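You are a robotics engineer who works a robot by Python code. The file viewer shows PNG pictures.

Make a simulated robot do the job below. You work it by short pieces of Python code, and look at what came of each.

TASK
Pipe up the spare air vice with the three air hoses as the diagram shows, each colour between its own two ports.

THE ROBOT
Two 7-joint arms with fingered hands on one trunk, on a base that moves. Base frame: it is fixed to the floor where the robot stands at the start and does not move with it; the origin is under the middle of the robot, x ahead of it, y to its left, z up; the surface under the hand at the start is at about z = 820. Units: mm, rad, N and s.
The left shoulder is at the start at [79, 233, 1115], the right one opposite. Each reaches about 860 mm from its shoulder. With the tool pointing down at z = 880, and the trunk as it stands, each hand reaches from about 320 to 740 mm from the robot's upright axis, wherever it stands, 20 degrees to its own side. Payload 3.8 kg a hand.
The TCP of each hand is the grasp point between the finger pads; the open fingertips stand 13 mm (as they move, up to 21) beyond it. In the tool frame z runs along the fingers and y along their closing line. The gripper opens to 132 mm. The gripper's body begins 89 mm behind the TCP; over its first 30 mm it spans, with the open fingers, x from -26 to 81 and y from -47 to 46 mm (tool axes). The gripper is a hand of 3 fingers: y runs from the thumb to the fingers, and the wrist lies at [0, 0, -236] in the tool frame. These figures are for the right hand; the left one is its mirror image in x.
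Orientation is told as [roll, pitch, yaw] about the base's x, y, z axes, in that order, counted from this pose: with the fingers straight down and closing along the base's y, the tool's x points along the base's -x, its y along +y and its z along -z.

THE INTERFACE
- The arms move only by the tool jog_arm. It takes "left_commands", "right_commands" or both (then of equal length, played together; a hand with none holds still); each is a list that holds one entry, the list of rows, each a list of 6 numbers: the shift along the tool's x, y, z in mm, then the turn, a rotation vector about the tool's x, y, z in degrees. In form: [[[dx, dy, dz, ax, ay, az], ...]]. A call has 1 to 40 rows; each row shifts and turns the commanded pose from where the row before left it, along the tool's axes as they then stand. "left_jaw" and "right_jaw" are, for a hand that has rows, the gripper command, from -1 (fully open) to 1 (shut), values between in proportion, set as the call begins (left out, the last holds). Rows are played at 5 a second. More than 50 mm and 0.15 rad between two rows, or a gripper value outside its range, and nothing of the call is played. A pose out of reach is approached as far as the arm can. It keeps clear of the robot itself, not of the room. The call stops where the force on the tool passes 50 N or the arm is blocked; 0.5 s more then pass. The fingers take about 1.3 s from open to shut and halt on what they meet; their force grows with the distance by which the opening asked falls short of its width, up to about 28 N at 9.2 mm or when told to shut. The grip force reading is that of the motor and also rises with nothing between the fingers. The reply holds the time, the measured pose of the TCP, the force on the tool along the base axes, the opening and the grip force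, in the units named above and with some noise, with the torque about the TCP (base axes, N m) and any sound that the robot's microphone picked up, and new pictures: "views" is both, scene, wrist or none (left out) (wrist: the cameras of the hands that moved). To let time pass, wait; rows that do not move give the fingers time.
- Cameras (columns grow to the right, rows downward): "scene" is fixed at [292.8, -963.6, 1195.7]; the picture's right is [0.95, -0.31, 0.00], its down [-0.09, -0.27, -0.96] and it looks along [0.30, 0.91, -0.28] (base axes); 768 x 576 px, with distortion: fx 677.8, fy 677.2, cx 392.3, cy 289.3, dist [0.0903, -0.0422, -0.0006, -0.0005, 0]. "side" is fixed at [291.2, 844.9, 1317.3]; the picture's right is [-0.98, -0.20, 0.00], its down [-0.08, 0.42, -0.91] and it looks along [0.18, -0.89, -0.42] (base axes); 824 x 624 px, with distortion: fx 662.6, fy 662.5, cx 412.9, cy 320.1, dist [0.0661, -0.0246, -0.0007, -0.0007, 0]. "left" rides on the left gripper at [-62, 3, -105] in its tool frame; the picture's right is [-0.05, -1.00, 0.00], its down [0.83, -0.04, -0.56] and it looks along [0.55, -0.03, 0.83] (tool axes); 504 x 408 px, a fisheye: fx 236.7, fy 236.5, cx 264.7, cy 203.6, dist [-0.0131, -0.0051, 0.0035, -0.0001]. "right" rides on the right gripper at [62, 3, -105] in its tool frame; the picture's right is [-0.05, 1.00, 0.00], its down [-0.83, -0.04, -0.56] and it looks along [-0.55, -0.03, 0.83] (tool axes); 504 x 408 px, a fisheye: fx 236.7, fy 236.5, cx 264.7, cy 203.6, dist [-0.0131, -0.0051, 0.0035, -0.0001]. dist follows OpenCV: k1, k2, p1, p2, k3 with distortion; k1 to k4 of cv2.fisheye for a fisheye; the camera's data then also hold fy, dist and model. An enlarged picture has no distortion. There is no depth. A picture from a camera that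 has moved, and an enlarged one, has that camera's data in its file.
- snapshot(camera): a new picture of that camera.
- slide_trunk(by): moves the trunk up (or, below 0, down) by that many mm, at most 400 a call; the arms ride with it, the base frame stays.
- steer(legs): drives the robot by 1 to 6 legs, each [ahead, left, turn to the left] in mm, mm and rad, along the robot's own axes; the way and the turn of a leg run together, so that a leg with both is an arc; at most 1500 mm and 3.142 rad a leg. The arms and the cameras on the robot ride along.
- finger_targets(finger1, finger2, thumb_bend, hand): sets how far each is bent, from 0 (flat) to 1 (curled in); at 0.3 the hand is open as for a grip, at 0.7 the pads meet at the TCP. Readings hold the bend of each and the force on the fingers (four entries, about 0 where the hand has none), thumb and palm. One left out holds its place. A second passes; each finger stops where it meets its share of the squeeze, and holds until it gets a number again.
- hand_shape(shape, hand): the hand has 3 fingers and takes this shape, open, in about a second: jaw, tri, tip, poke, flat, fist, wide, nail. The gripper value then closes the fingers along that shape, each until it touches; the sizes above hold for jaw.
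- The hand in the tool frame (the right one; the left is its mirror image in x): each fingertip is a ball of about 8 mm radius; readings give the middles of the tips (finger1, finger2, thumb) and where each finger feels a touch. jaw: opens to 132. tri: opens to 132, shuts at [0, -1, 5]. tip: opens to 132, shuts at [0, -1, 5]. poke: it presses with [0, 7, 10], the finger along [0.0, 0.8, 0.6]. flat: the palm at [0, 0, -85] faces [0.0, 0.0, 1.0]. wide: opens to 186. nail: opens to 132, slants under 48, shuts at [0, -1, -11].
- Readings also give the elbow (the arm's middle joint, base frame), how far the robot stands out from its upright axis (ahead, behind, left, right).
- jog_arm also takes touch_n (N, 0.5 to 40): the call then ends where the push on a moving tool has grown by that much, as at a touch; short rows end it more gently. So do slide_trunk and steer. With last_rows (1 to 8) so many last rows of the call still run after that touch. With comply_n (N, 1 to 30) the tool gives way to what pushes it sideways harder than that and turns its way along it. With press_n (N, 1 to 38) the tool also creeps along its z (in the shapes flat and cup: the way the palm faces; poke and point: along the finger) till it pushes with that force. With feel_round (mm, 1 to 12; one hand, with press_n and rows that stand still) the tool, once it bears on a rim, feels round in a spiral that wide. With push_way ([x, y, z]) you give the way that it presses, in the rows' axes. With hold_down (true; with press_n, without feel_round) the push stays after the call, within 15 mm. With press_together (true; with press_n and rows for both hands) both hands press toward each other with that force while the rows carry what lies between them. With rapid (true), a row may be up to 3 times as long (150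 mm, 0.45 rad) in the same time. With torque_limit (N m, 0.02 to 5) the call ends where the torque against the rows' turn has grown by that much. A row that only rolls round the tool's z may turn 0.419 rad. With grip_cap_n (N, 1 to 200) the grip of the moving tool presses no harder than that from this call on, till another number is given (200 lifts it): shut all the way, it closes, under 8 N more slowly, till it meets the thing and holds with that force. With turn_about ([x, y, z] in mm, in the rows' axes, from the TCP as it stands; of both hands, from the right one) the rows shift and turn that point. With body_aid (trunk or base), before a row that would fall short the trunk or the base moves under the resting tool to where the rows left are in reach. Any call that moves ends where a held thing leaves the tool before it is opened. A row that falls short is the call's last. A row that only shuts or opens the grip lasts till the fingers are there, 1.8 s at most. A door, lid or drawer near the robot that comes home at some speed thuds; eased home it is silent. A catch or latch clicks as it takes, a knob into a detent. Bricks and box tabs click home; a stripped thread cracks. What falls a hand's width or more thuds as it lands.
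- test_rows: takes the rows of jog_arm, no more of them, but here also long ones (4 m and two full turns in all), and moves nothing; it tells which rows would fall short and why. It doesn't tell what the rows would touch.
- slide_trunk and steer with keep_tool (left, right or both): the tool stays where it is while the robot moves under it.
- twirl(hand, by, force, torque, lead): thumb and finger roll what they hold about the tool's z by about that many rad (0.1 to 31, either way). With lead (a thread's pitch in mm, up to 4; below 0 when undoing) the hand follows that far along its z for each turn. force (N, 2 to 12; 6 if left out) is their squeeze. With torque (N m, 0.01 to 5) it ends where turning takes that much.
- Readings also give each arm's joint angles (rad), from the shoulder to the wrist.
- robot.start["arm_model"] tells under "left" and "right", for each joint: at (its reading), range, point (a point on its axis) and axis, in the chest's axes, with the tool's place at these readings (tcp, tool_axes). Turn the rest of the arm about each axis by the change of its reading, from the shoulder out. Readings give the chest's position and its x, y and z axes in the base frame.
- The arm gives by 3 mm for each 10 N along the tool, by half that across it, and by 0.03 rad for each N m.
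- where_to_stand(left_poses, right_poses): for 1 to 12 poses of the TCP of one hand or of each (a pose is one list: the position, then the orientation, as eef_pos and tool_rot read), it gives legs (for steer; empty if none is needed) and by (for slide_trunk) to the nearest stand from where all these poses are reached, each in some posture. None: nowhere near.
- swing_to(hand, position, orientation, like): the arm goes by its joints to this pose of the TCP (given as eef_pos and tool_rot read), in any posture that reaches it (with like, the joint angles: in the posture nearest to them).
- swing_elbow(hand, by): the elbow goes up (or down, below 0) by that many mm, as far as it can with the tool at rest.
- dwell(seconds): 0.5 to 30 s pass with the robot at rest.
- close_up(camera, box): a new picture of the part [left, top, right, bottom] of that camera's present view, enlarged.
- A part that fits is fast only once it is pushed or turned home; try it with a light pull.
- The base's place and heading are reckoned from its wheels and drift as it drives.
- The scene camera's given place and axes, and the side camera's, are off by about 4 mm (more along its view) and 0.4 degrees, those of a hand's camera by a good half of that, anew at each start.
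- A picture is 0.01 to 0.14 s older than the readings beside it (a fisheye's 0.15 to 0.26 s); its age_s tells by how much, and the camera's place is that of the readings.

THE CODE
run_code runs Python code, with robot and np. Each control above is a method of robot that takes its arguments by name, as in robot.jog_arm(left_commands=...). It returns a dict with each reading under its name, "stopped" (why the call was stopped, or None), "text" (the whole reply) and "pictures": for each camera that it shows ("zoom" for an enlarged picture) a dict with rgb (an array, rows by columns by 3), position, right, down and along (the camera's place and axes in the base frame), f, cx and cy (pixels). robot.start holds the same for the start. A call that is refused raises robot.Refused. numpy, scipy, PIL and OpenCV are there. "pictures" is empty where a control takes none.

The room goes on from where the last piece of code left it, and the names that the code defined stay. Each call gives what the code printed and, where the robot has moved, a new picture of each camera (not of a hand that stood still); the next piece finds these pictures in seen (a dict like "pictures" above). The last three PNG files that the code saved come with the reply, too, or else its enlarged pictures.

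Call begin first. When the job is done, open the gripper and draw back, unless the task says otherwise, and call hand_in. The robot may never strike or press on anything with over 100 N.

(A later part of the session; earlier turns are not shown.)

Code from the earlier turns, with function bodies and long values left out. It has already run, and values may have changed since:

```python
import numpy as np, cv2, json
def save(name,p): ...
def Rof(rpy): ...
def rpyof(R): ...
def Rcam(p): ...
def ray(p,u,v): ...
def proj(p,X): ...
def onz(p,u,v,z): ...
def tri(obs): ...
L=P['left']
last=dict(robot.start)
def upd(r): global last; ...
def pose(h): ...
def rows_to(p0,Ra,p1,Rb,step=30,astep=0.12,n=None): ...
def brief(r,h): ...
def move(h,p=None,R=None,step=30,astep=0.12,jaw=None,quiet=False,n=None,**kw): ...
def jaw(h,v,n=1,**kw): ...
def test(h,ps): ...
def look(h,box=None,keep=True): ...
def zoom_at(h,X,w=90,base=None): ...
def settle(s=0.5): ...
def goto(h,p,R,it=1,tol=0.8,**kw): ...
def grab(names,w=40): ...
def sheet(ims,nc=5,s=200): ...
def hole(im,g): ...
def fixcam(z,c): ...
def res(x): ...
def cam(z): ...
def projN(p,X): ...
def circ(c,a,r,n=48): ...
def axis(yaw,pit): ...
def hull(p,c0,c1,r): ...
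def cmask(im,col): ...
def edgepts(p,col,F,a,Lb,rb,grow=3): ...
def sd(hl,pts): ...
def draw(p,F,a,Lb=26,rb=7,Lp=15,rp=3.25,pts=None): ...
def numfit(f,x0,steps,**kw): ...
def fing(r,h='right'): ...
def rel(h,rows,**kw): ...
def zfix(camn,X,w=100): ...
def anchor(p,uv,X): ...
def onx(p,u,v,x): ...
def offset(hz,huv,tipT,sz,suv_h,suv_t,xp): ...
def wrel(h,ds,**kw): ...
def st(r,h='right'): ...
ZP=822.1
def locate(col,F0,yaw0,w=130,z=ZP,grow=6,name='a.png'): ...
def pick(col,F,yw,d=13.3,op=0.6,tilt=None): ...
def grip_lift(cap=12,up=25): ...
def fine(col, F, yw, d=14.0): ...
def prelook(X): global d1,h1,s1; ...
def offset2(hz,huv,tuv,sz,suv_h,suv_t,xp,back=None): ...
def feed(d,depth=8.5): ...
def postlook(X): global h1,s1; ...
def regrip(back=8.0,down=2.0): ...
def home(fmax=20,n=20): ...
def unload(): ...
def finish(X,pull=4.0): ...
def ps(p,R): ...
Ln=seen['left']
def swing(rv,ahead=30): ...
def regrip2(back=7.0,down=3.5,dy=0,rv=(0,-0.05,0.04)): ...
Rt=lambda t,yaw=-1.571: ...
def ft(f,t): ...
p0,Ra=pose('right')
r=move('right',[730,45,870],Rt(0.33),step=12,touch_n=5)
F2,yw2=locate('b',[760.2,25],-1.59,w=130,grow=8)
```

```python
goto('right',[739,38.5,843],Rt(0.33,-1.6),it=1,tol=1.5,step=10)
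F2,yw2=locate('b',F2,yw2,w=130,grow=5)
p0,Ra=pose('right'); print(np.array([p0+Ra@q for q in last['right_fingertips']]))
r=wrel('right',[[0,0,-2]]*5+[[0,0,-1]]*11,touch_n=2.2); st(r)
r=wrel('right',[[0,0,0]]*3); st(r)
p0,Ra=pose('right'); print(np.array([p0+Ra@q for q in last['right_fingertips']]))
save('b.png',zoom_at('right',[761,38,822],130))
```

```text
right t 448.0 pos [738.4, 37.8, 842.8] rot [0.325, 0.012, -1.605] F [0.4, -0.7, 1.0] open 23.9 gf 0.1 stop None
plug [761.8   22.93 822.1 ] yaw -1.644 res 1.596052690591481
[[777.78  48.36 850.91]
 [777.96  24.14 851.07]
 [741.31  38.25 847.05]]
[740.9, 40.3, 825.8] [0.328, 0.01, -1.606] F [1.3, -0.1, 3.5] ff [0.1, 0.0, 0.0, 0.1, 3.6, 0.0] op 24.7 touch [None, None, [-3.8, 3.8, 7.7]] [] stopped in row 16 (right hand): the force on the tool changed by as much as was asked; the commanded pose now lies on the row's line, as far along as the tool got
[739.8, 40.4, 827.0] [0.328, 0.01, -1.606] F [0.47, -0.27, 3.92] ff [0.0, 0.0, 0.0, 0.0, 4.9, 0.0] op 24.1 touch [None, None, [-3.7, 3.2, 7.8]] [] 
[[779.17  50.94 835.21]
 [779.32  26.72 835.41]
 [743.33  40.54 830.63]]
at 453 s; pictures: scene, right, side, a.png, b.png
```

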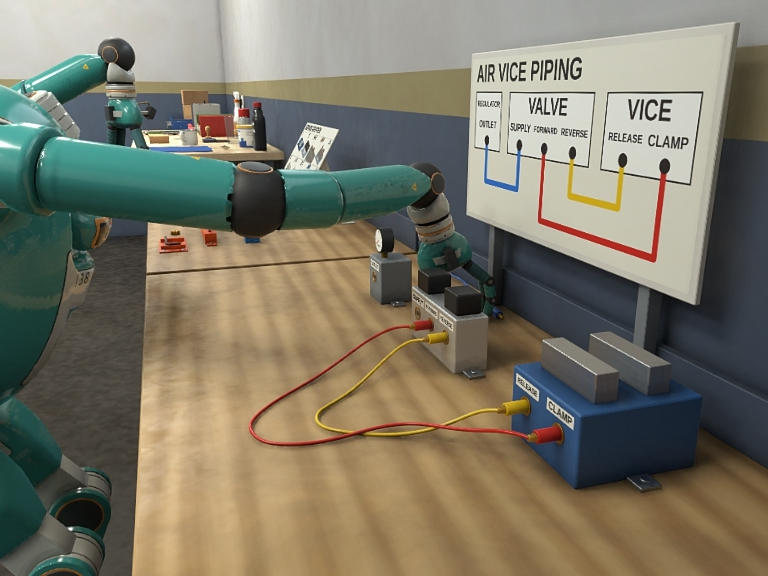

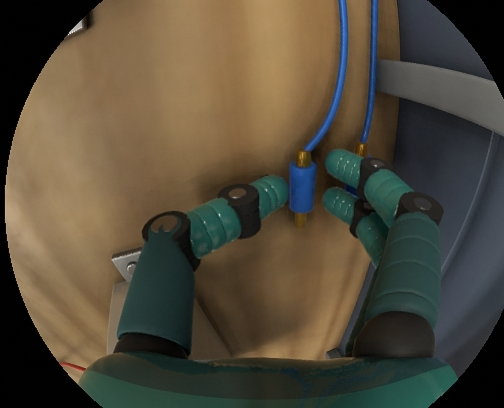

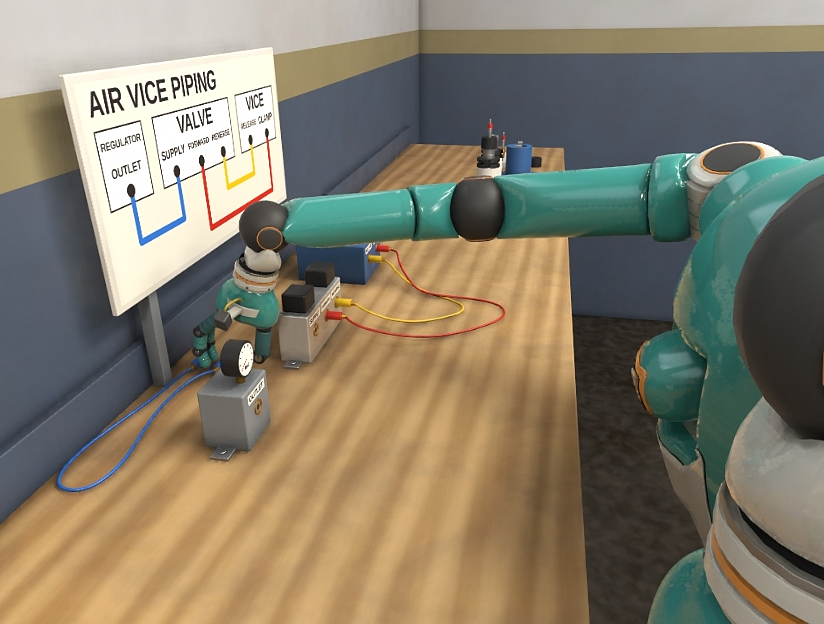

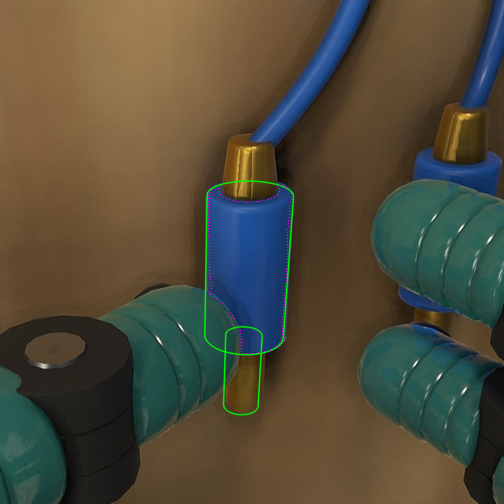

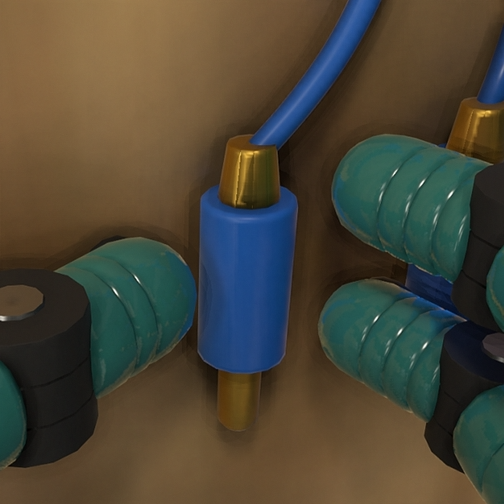

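```python
r=wrel('right',[[0,0,1.2]]+[[0,0,0]]*2); st(r)
r=wrel('right',[[0,-1.5,0]]+[[0,0,0]]*2); st(r)
r=upd(robot.finger_targets(finger1=0.66,finger2=0.66,hand='right')); st(r); print(r['right_fingertips'],r['right_bend'])
r=settle(0.6); st(r)
r=wrel('right',[[0,0,3]]*3+[[0,0,0]]*2); st(r); print(r['right_fingertips'],r['right_bend'])
save('a.png',zoom_at('right',pose('right')[0]+[18,0,0],130)); save('b.png',zfix('side',pose('right')[0]+[20,0,10],130))
```

```text
[739.9, 39.6, 827.4] [0.326, 0.011, -1.604] F [0.59, 0.58, 2.97] ff [0.0, 0.1, 0.1, 0.0, 2.3, 0.0] op 23.7 touch [None, None, [-4.3, 5.1, 8.0]] [] 
[741.0, 38.5, 827.8] [0.326, 0.011, -1.606] F [0.66, -0.48, 2.68] ff [0.1, 0.0, 0.0, 0.0, 3.0, 0.1] op 25.8 touch [None, None, [-3.8, 2.7, 7.6]] [] 
[741.7, 38.0, 827.6] [0.326, 0.01, -1.605] F [-0.47, -0.3, 3.52] ff [2.6, 2.2, 0.1, 0.1, 6.4, 0.0] op 13.9 touch [[10.6, 19.8, 6.7], [-11.7, 20.4, 6.1], [-1.6, 5.6, 4.7]] [] 
[[11.7, 25.7, 6.9], [-12.1, 27.0, 6.9], [-0.4, 0.5, -1.9]] [0.59, 0.58, 0.75]
[742.0, 37.9, 827.8] [0.328, 0.01, -1.605] F [1.38, -0.46, 4.86] ff [2.5, 2.6, 0.0, 0.0, 6.8, 0.0] op 13.9 touch [[10.5, 20.2, 7.3], [-12.3, 20.0, 6.5], [-1.9, 4.0, 4.9]] [] 
[740.1, 38.5, 835.2] [0.325, 0.01, -1.606] F [-0.26, 0.18, -0.11] ff [1.3, 1.5, 0.0, 0.0, 3.2, 0.0] op 14.0 touch [[11.2, 18.1, 7.0], [-11.8, 18.5, 7.3], [-0.6, 5.5, 2.4]] [] 
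[[12.3, 24.1, 5.9], [-11.1, 25.0, 6.8], [0.2, -2.3, -0.6]] [0.6, 0.6, 0.73]
at 458 s; pictures: scene, right, side, a.png, b.png
```

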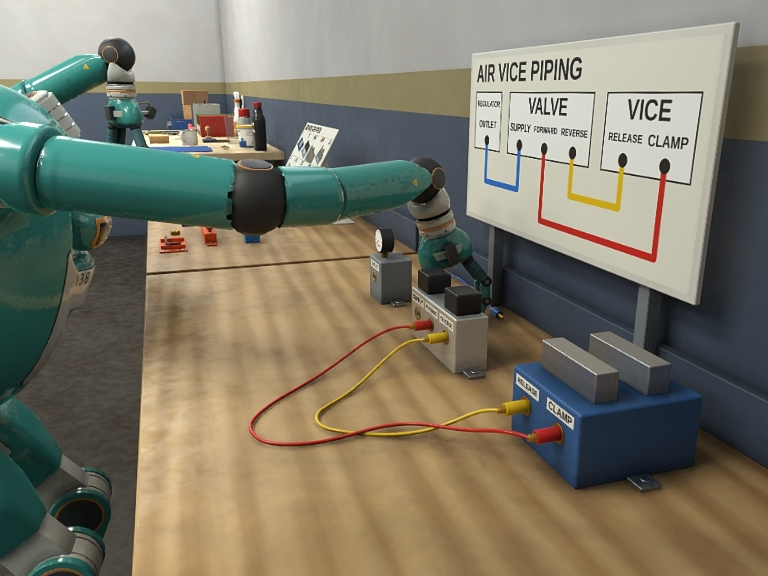

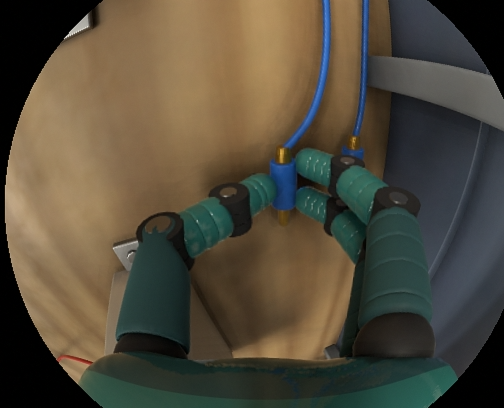

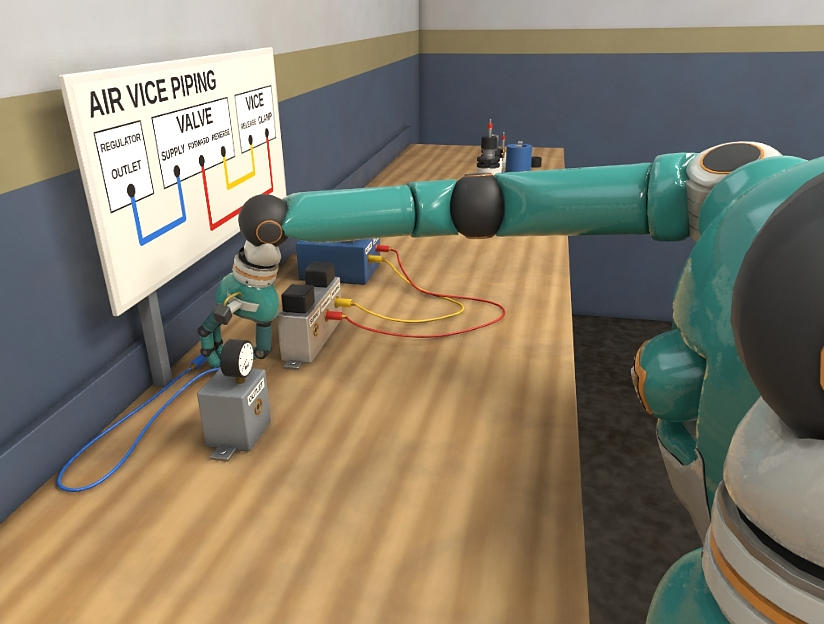

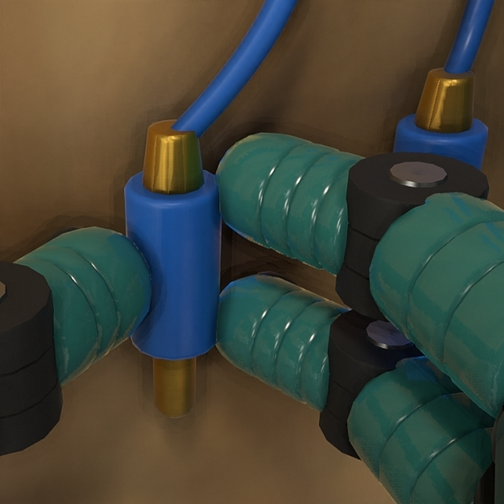

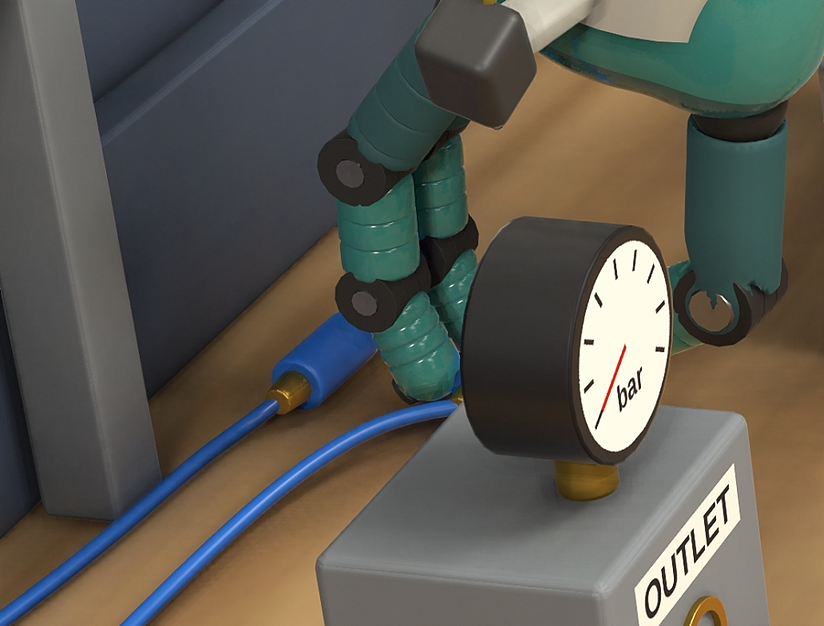

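```python
r=upd(robot.finger_targets(finger1=0.68,finger2=0.68,thumb_bend=0.82,hand='right')); st(r); print(r['right_fingertips'],r['right_bend'])
r=move('right',[720,48,848],Rt(0.33,-1.6),step=6,touch_n=4); st(r)
if not r['stopped']:
    r=move('right',[560,50,850],Rt(0.33,-1.6),step=6,touch_n=4); st(r)
```

```text
[740.2, 38.6, 835.2] [0.325, 0.01, -1.606] F [0.07, 0.23, -0.03] ff [2.7, 2.7, 0.1, 0.0, 5.8, 0.0] op 11.8 touch [[11.4, 17.6, 8.2], [-12.5, 18.4, 8.2], [0.1, 6.2, 3.8]] [] 
[[12.6, 25.6, 8.2], [-12.4, 24.9, 7.8], [0.4, 3.3, -2.8]] [0.59, 0.59, 0.77]
right t 460.3 pos [720.3, 48.3, 845.9] rot [0.327, 0.009, -1.598] F [0.0, 0.0, -1.2] open 11.5 gf 5.1 stop None
[720.3, 48.3, 845.9] [0.327, 0.009, -1.598] F [0.0, 0.0, -1.2] ff [2.6, 2.5, 0.0, 0.1, 5.1, 0.0] op 11.5 touch [[10.6, 16.8, 8.3], [-11.9, 17.6, 8.5], [-1.2, 6.5, 2.4]] [] 
right t 467.2 pos [558.2, 49.1, 851.4] rot [0.334, 0.017, -1.596] F [0.1, 0.4, -1.3] open 11.4 gf 4.7 stop None
[558.2, 49.1, 851.4] [0.334, 0.017, -1.596] F [0.1, 0.4, -1.3] ff [2.4, 2.6, 0.1, 0.1, 5.0, 0.0] op 11.4 touch [[11.1, 16.0, 8.3], [-12.0, 18.4, 7.9], [-1.5, 6.5, 3.8]] []
at 467 s; pictures: scene, right, side
```

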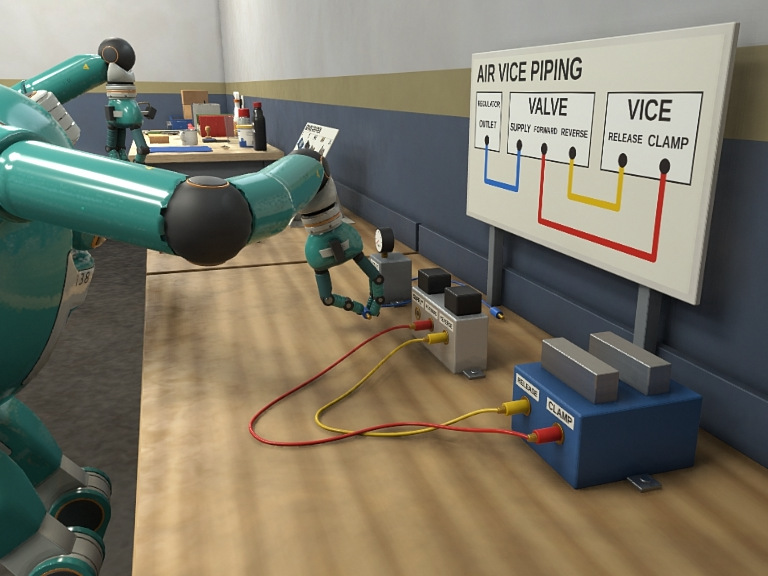

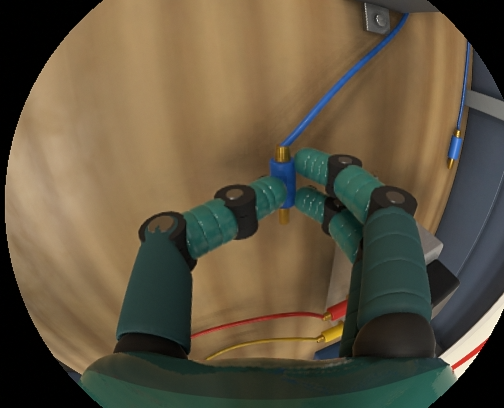

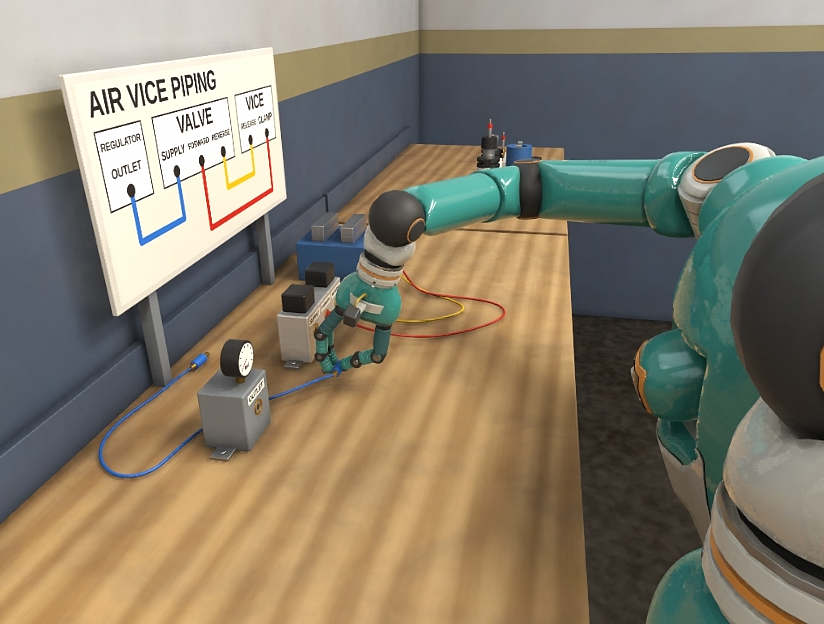

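```python
print(test('right',[([450,30,865],Rt(0.2,-1.6)),([340,10,880],Rt(0.0,-1.6)),([300,-40,1000],Rt(0.0,-1.6))]).split('\n')[0])
r=move('right',[450,30,865],Rt(0.2,-1.6),step=6,touch_n=4); st(r)
if not r['stopped']:
    r=move('right',[340,10,880],Rt(0.0,-1.6),step=6,touch_n=4); st(r)
```

```text
every row is in reach
right t 468.7 pos [540.8, 44.5, 853.2] rot [0.318, 0.014, -1.596] F [0.3, 0.2, -0.9] open 5.1 gf 0.0 stop stopped in row 5 (right hand): the held thing left the tool; the commanded pose is now the measured one
[540.8, 44.5, 853.2] [0.318, 0.014, -1.596] F [0.3, 0.2, -0.9] ff [0.1, 0.0, 0.0, 0.1, 0.0, 0.0] op 5.1 touch None [] stopped in row 5 (right hand): the held thing left the tool; the commanded pose is now the measured one
at 469 s; pictures: scene, right, side
```

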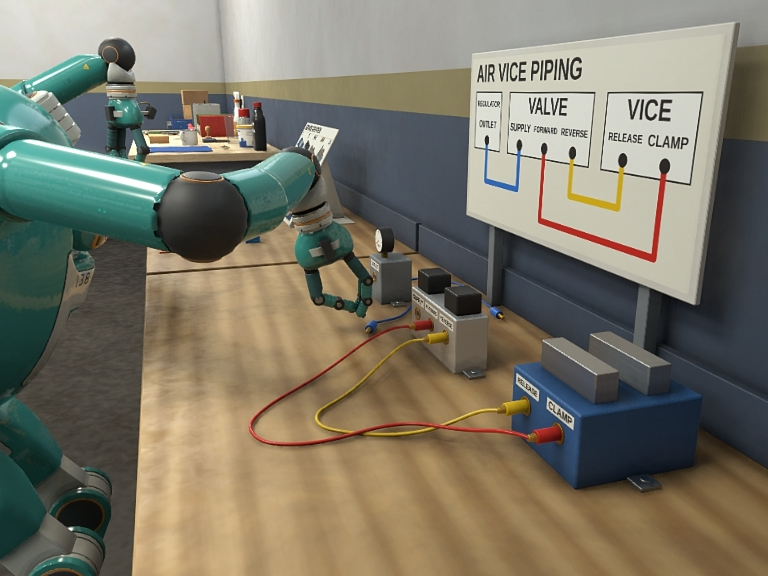

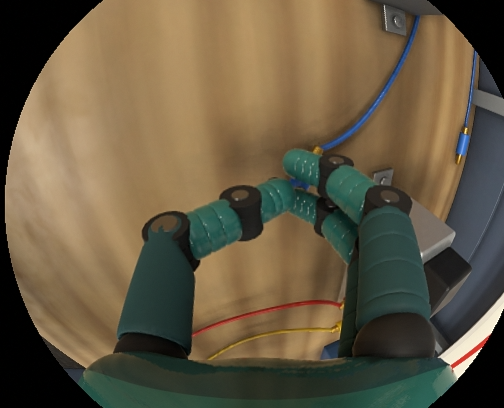

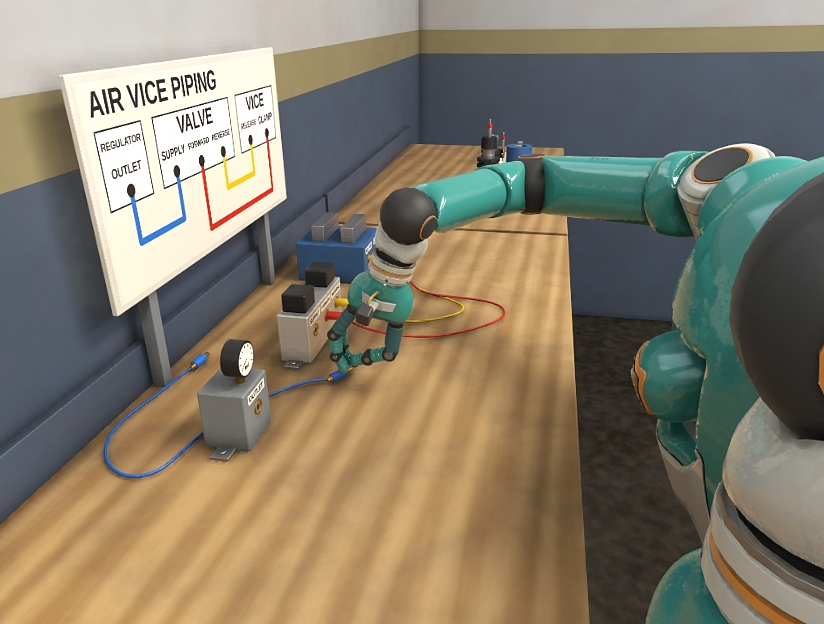

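```python
r=wrel('right',[[-5,0,15]]*3+[[0,0,0]])
r=upd(robot.hand_shape(shape='jaw',hand='right'))
goto('right',[540,40,905],Rof([0,0,-2.0]),it=0,jaw=0.3)
z=zoom_at('right',[560,40,822],170); save('a.png',z); print(last['right_joint angles'])
```

```text
right t 472.9 pos [539.9, 41.2, 905.1] rot [0.0, -0.001, -2.0] F [0.0, -0.7, 0.7] open 44.2 gf 0.1 stop None
[1.63, 1.011, -0.927, 1.648, 1.499, -1.775, 1.396]
at 473 s; pictures: scene, right, side, a.png
```

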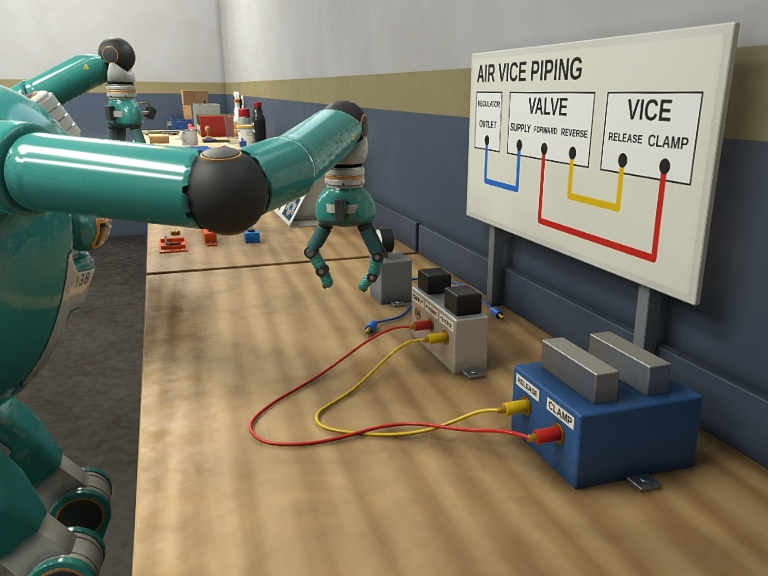

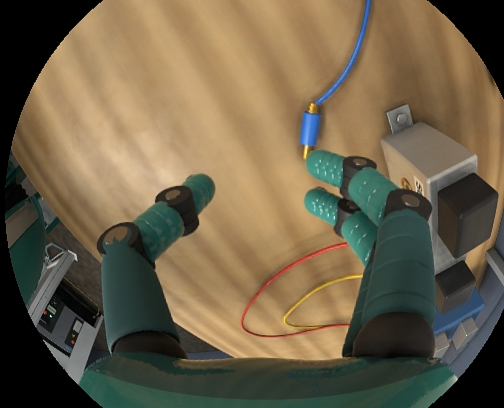

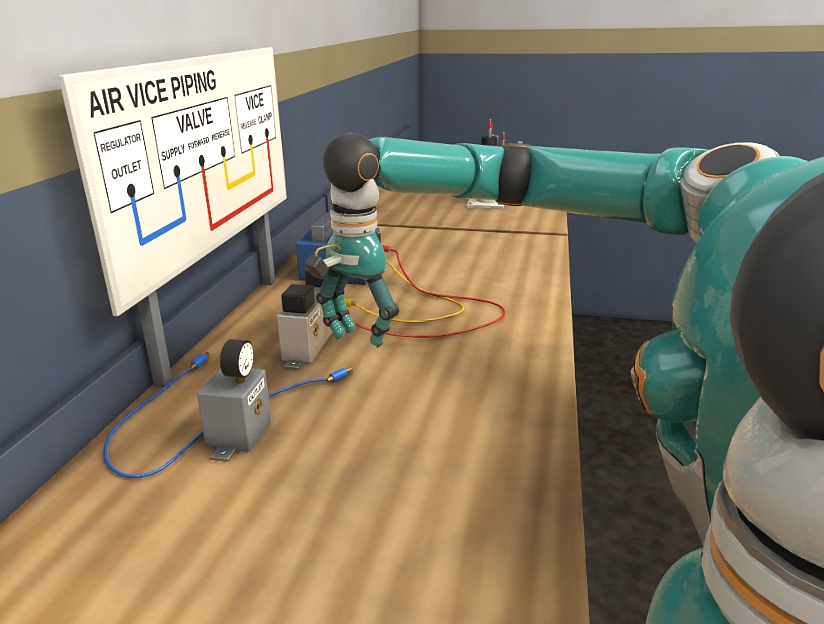

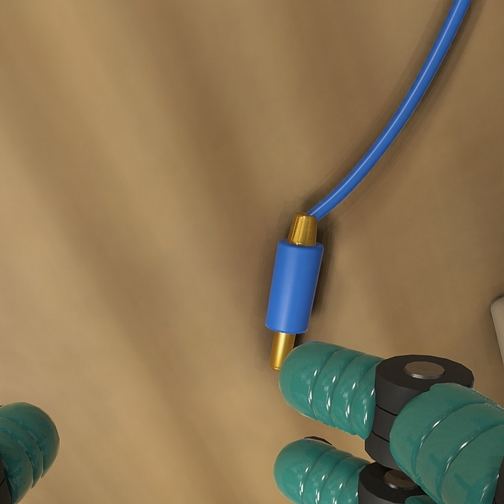

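```python
_cm=cmask
def cmask(im,col):
    if col!='b': return _cm(im,col)
    f=cv2.GaussianBlur(im,(0,0),0.8).astype(int); return (f[...,2]-f[...,0]>15)&(f[...,2]-f[...,1]>18)
zc=cam(z); f_=onz(zc,286,329,ZP); b_=onz(zc,301,244,ZP); yw0=float(np.arctan2(*(f_-b_)[[1,0]])); print(f_,b_,yw0)
F,yw=locate('b',f_,yw0,w=130,grow=6)
w=look('right'); vcorner=onz(cam(w),381,143,815.5); T=F-axis(yw,0)*14.5
print('valve corner',vcorner,'in tool',Rof([0,0,yw]).T@(vcorner-T))
```

```text
[570.96  23.35 822.1 ] [585.11  46.32 822.1 ] -2.122626337331454
plug [571.17  24.22 822.1 ] yaw -2.127 res 0.47710714222684847
valve corner [635.33  -6.71 815.5 ] in tool [-6.92 70.81  6.6 ]
at 473 s; pictures: a.png
```

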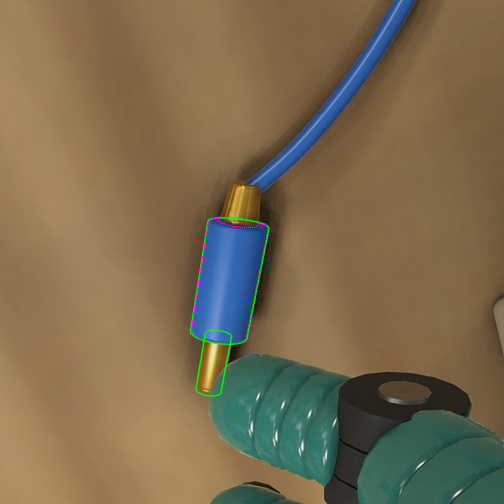

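```python
jaw('right',0.64,n=2)
goto('right',[572,42,895],Rof([0,0,yw]),it=0)
F,yw=pick('b',F,yw,d=14.5,op=0.64)
F,yw=fine('b',F,yw,d=14.5)
c=grip_lift(cap=13)
```

```text
right t 475.9 pos [570.3, 41.6, 894.5] rot [0.004, -0.003, -2.128] F [0.2, 0.9, -0.3] open 23.8 gf 0.2 stop None
right t 478.6 pos [579.5, 34.5, 847.2] rot [-0.007, 0.001, -2.119] F [0.0, 0.3, -0.3] open 23.8 gf 0.1 stop None
plug [568.49  22.71 822.1 ] yaw -2.122 res 0.39608186764782327
[575.3, 32.8, 834.2] [0.002, -0.002, -2.126] F [0.1, 0.2, 0.4] ff [0.1, 0.4, 0.0, 0.0, 0.0, 0.1] op 24.6 touch None [] stopped in row 9 (right hand): the force on the tool changed by as much as was asked; the commanded pose now lies on the row's line, as far along as the tool got
[575.9, 33.8, 834.7] [0.0, -0.002, -2.126] F [0.05, 0.18, 0.31] ff [0.0, 0.1, 0.0, 0.0, 0.0, 0.1] op 24.6 touch None [] 
plug [568.93  21.51 822.  ] yaw -2.119 res 1.345310224476888
front in tool [-14.09   0.55  12.73] err [0.41 1.25 0.  ] ang -0.007
[575.9, 33.8, 834.5] [0.0, -0.002, -2.126] F [0.13, 0.02, 0.16] ff [5.7, 5.6, 0.1, 0.1, 11.6, 0.0] op 10.3 touch [[11.1, 5.7, 5.7], [-12.3, 6.2, 6.2], [-0.5, -7.2, 4.6]] [] 
[576.9, 36.4, 859.9] [0.002, 0.0, -2.126] F [-0.38, -0.32, -0.65] ff [5.7, 5.6, 0.0, 0.0, 11.5, 0.1] op 10.2 touch [[11.1, 5.7, 6.0], [-12.4, 6.3, 5.9], [0.3, -7.1, 5.3]] [] 
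[[11.9, 11.5, 5.1], [-11.2, 11.7, 5.5], [-0.5, -13.1, 2.1]]
at 485 s; pictures: scene, right, side, a.png, b.png
```

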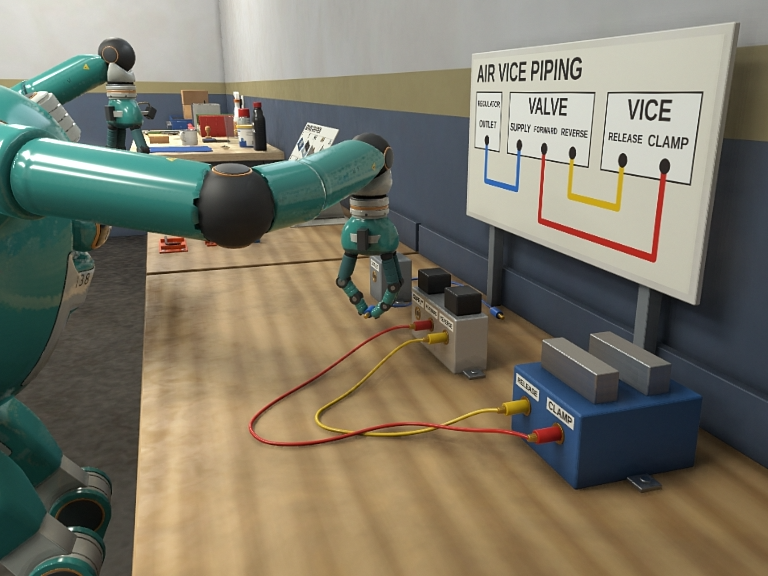

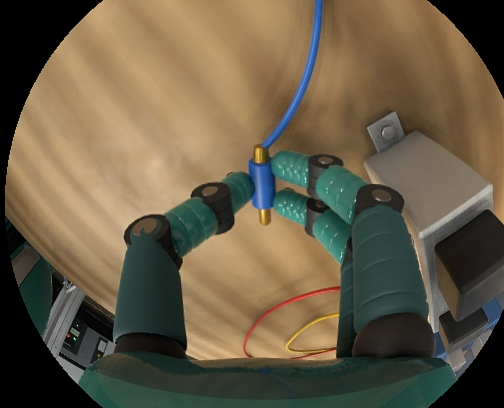

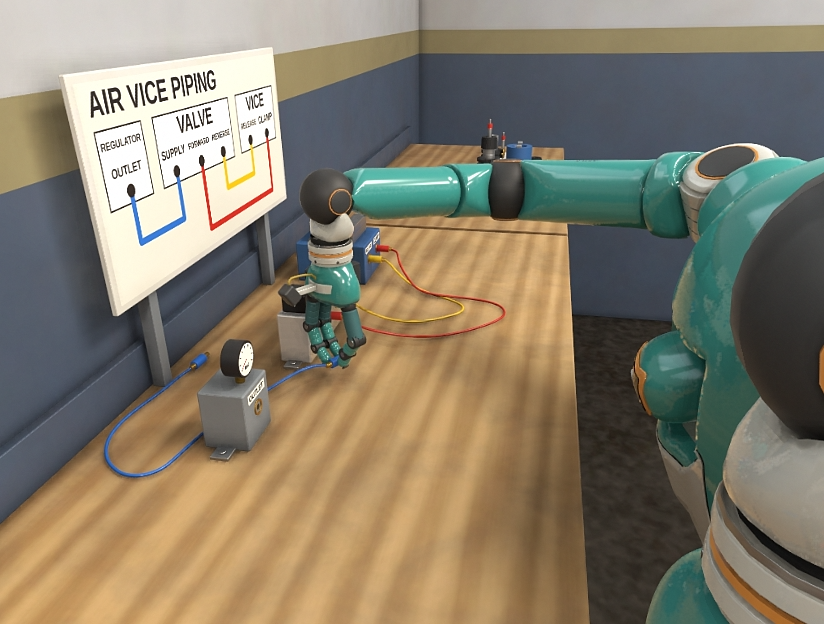

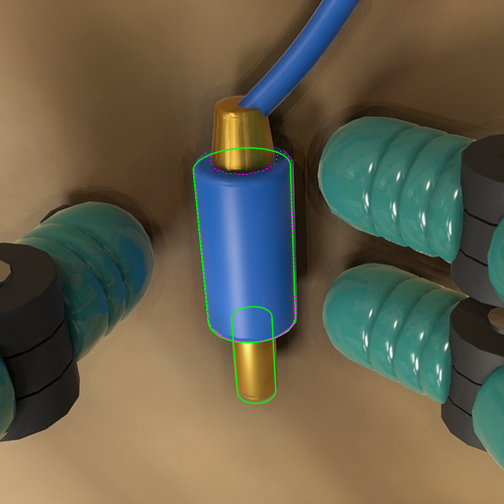

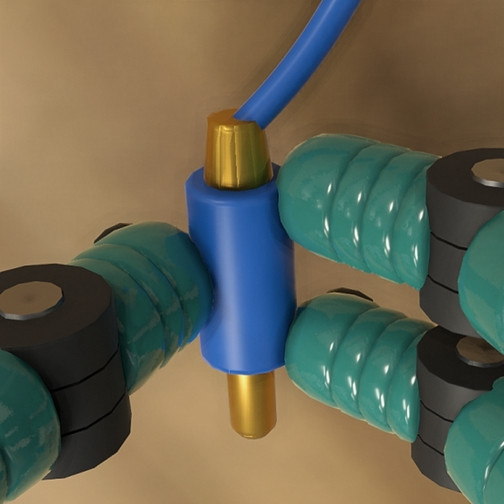

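```python
print(test('right',[([450,10,875],Rof([0,0,-2.5])),([320,-10,890],Rof([0,0,-2.8]))]).split('\n')[0])
r=move('right',[450,10,875],Rof([0,0,-2.5]),step=6,touch_n=4); st(r)
if not r['stopped']:
    r=move('right',[320,-10,890],Rof([0,0,-2.8]),step=6,touch_n=4); st(r)
print(last['right_joint angles'],last['right_elbow'],last['stands out'])
```

```text
every row is in reach
right t 491.0 pos [450.4, 8.4, 875.0] rot [-0.003, 0.001, -2.498] F [0.2, -0.1, -0.3] open 10.2 gf 12.7 stop None
[450.4, 8.4, 875.0] [-0.003, 0.001, -2.498] F [0.2, -0.1, -0.3] ff [5.7, 5.7, 0.0, 0.0, 11.3, 0.1] op 10.2 touch [[10.8, 5.8, 6.2], [-11.5, 6.4, 5.0], [0.1, -6.7, 5.0]] [] 
right t 496.8 pos [318.4, -9.6, 892.7] rot [0.002, -0.005, -2.806] F [0.9, -0.7, 0.2] open 10.2 gf 13.0 stop None
[318.4, -9.6, 892.7] [0.002, -0.005, -2.806] F [0.9, -0.7, 0.2] ff [5.3, 5.5, 0.1, 0.0, 10.8, 0.0] op 10.2 touch [[10.7, 5.6, 7.1], [-12.6, 5.9, 5.9], [0.4, -6.6, 5.4]] [] 
[1.018, 1.227, -0.326, 2.506, 1.625, -1.943, 2.616] [239.6, -278.7, 1020.2] [406.0, 280.0, 597.0, 578.0]
at 497 s; pictures: scene, right, side
```

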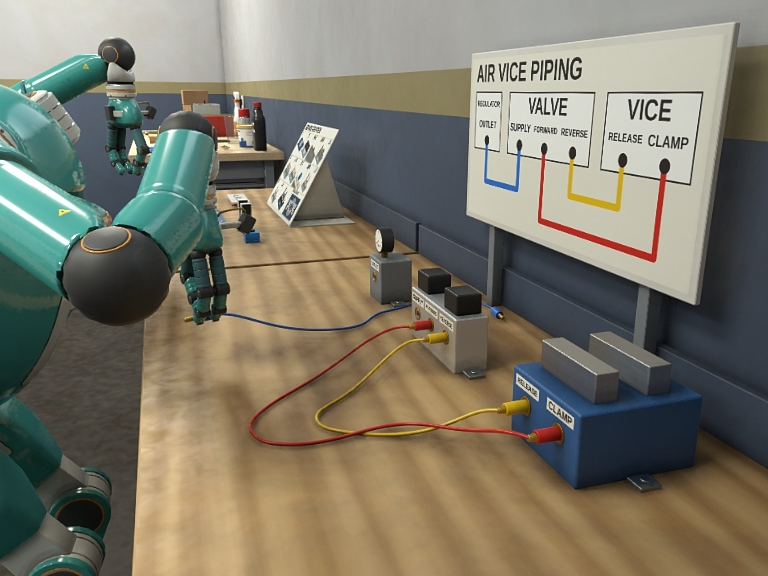

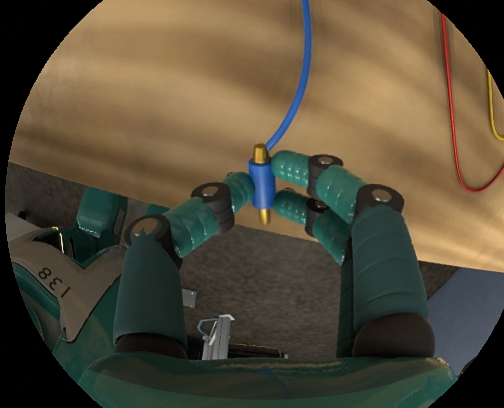

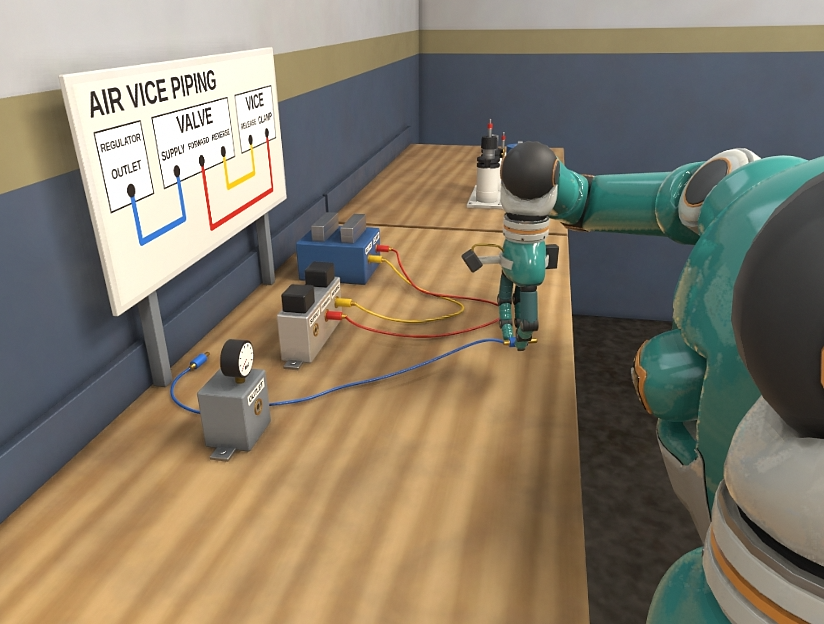

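```python
w=look('right'); wc=cam(w)
for uv in [(195,292),(217,315),(205,330),(280,348)]: print(uv,onz(wc,*uv,0),onz(wc,*uv,500))
wl=robot.snapshot(camera='left')['pictures']['left']
print('cabinet',tri([(L,172,272),(Ln,101,196)]),'foot',onz(wl,190,272,0),onz(wl,30,130,0),onz(wl,215,310,0))
save('a.png',cv2.resize(wl['rgb'],None,fx=1.8,fy=1.8,interpolation=cv2.INTER_CUBIC))
save('b.png',look('right',[130,270,330,370]))
```

```text
(195, 292) [-1167.85   106.58     0.  ] [-391.77   56.93  500.  ]
(217, 315) [-1459.88  -101.33     0.  ] [-537.21  -46.61  500.  ]
(205, 330) [-1830.84   -27.62     0.  ] [-721.95   -9.9   500.  ]
(280, 348) [-2036.38  -864.35     0.  ] [-824.32 -426.61  500.  ]
cabinet (array([-862.63,  809.16,  132.4 ]), [4.7, 4.7]) foot [-1139.72   227.16     0.  ] [-967.85 1899.38    0.  ] [-1471.03  -230.57     0.  ]
at 497 s; pictures: a.png, b.png
```

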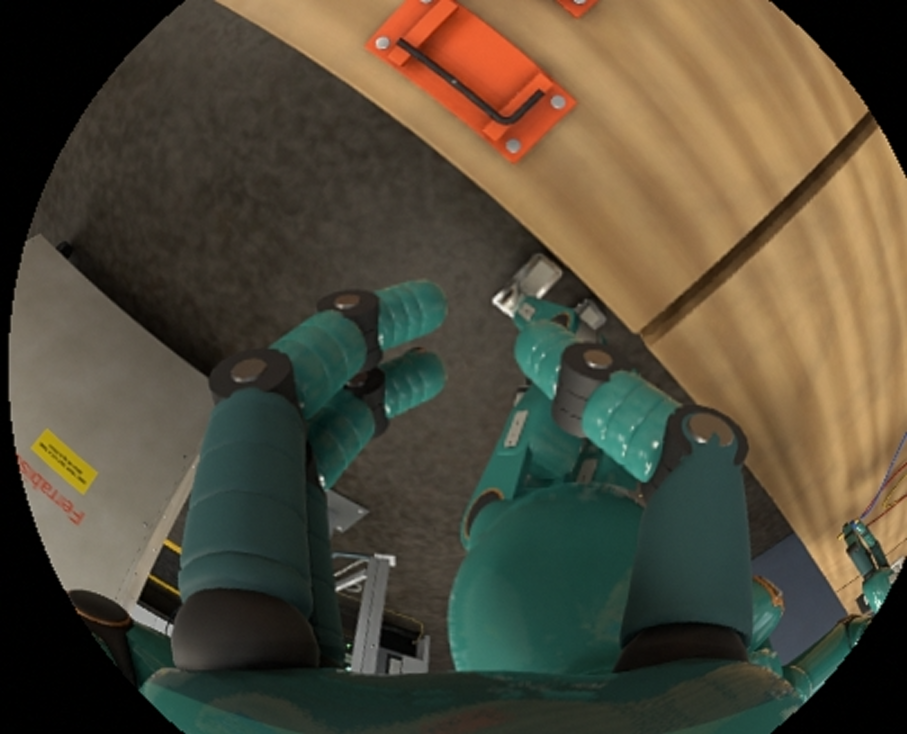

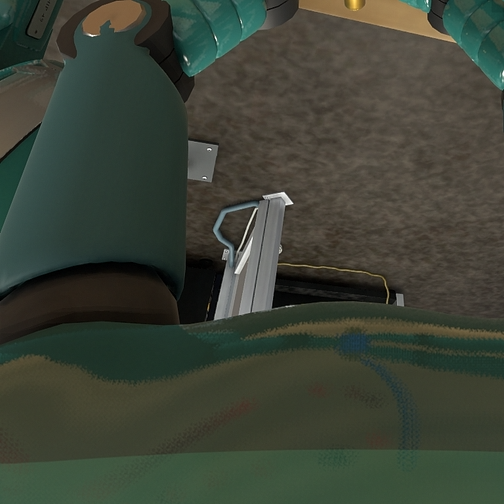

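```python
r=upd(robot.steer(legs=[[-220,60,0]],touch_n=4)); st(r); print(r['robot x, y, heading'])
save('a.png',zfix('side',[720,60,826],260))
```

```text
[94.0, 53.4, 893.3] [0.002, -0.005, -2.794] F [-0.3, 0.5, 0.1] ff [5.4, 5.5, 0.1, 0.1, 10.6, 0.0] op 10.2 touch [[11.3, 6.3, 5.8], [-11.7, 6.6, 5.4], [-0.3, -7.5, 4.9]] [] 
[-225.2, 289.7, 0.01]
at 502 s; pictures: scene, right, left, side, a.png
```

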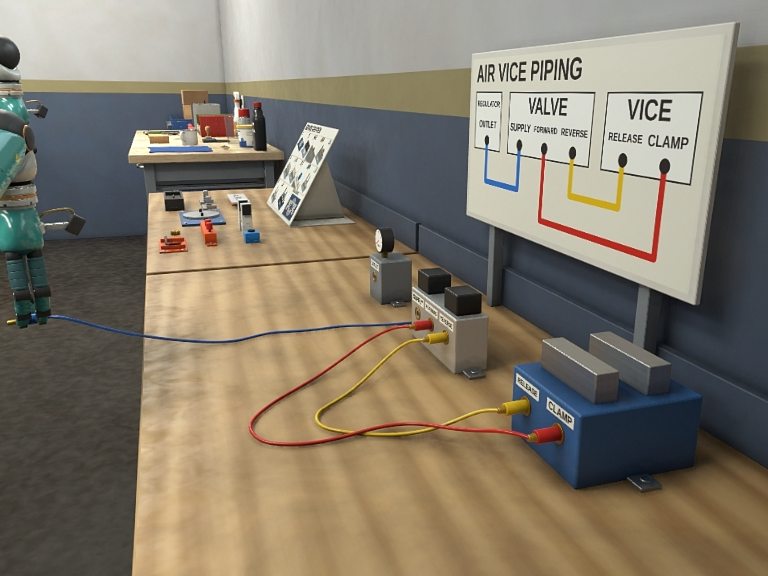

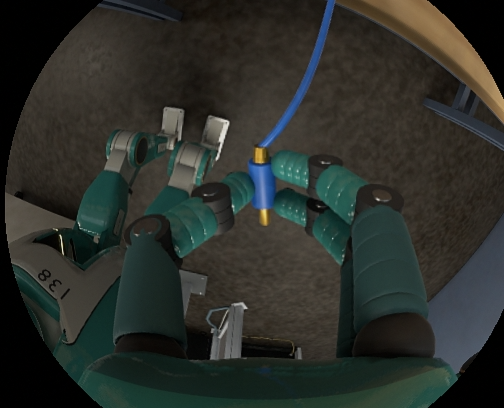

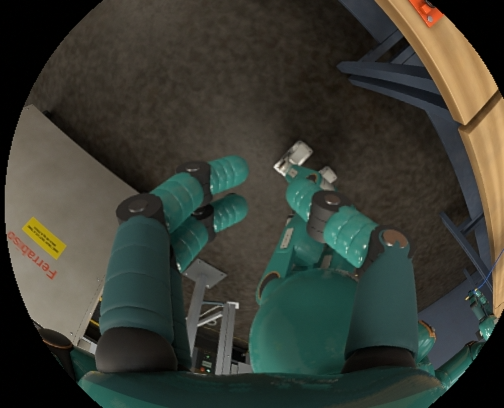

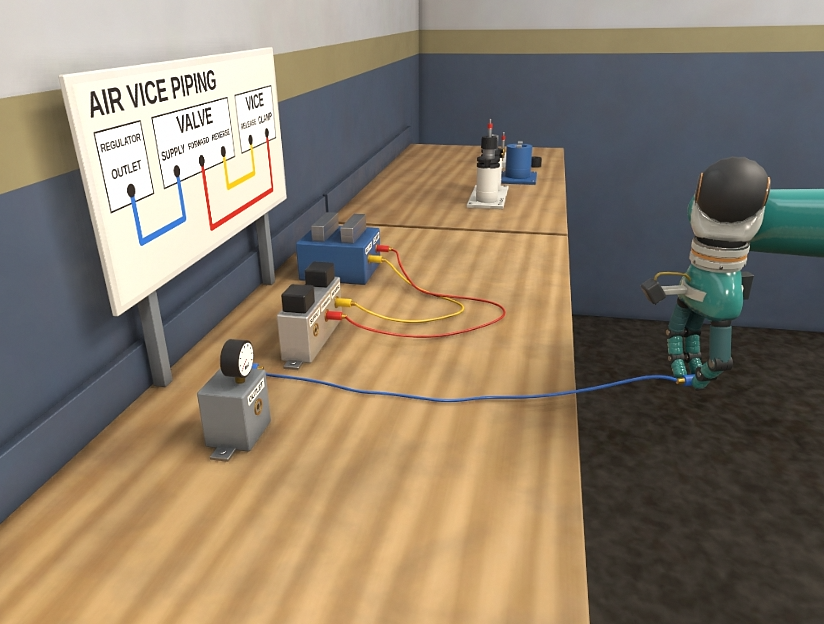

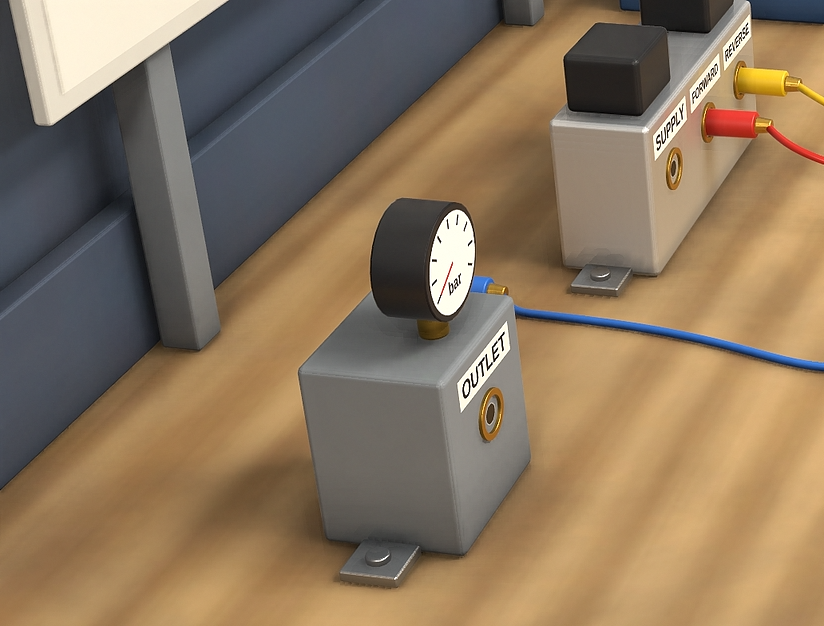

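```python
r=upd(robot.steer(legs=[[-170,80,0]],touch_n=4)); st(r); print(r['robot x, y, heading'])
print(test('right',[([60,110,990],Rof([0,0,-2.6])),([200,60,1030],Rof([0,0,-2.3]))]).split('\n')[0])
```

```text
[-70.0, 132.0, 892.5] [0.002, -0.005, -2.792] F [0.7, 0.0, -0.3] ff [5.4, 5.4, 0.0, 0.0, 10.7, 0.0] op 10.2 touch [[11.0, 6.1, 5.5], [-11.8, 5.6, 6.3], [-0.6, -6.5, 4.1]] [] 
[-390.8, 363.4, 0.005]
every row is in reach
at 506 s; pictures: scene, right, left, side
```

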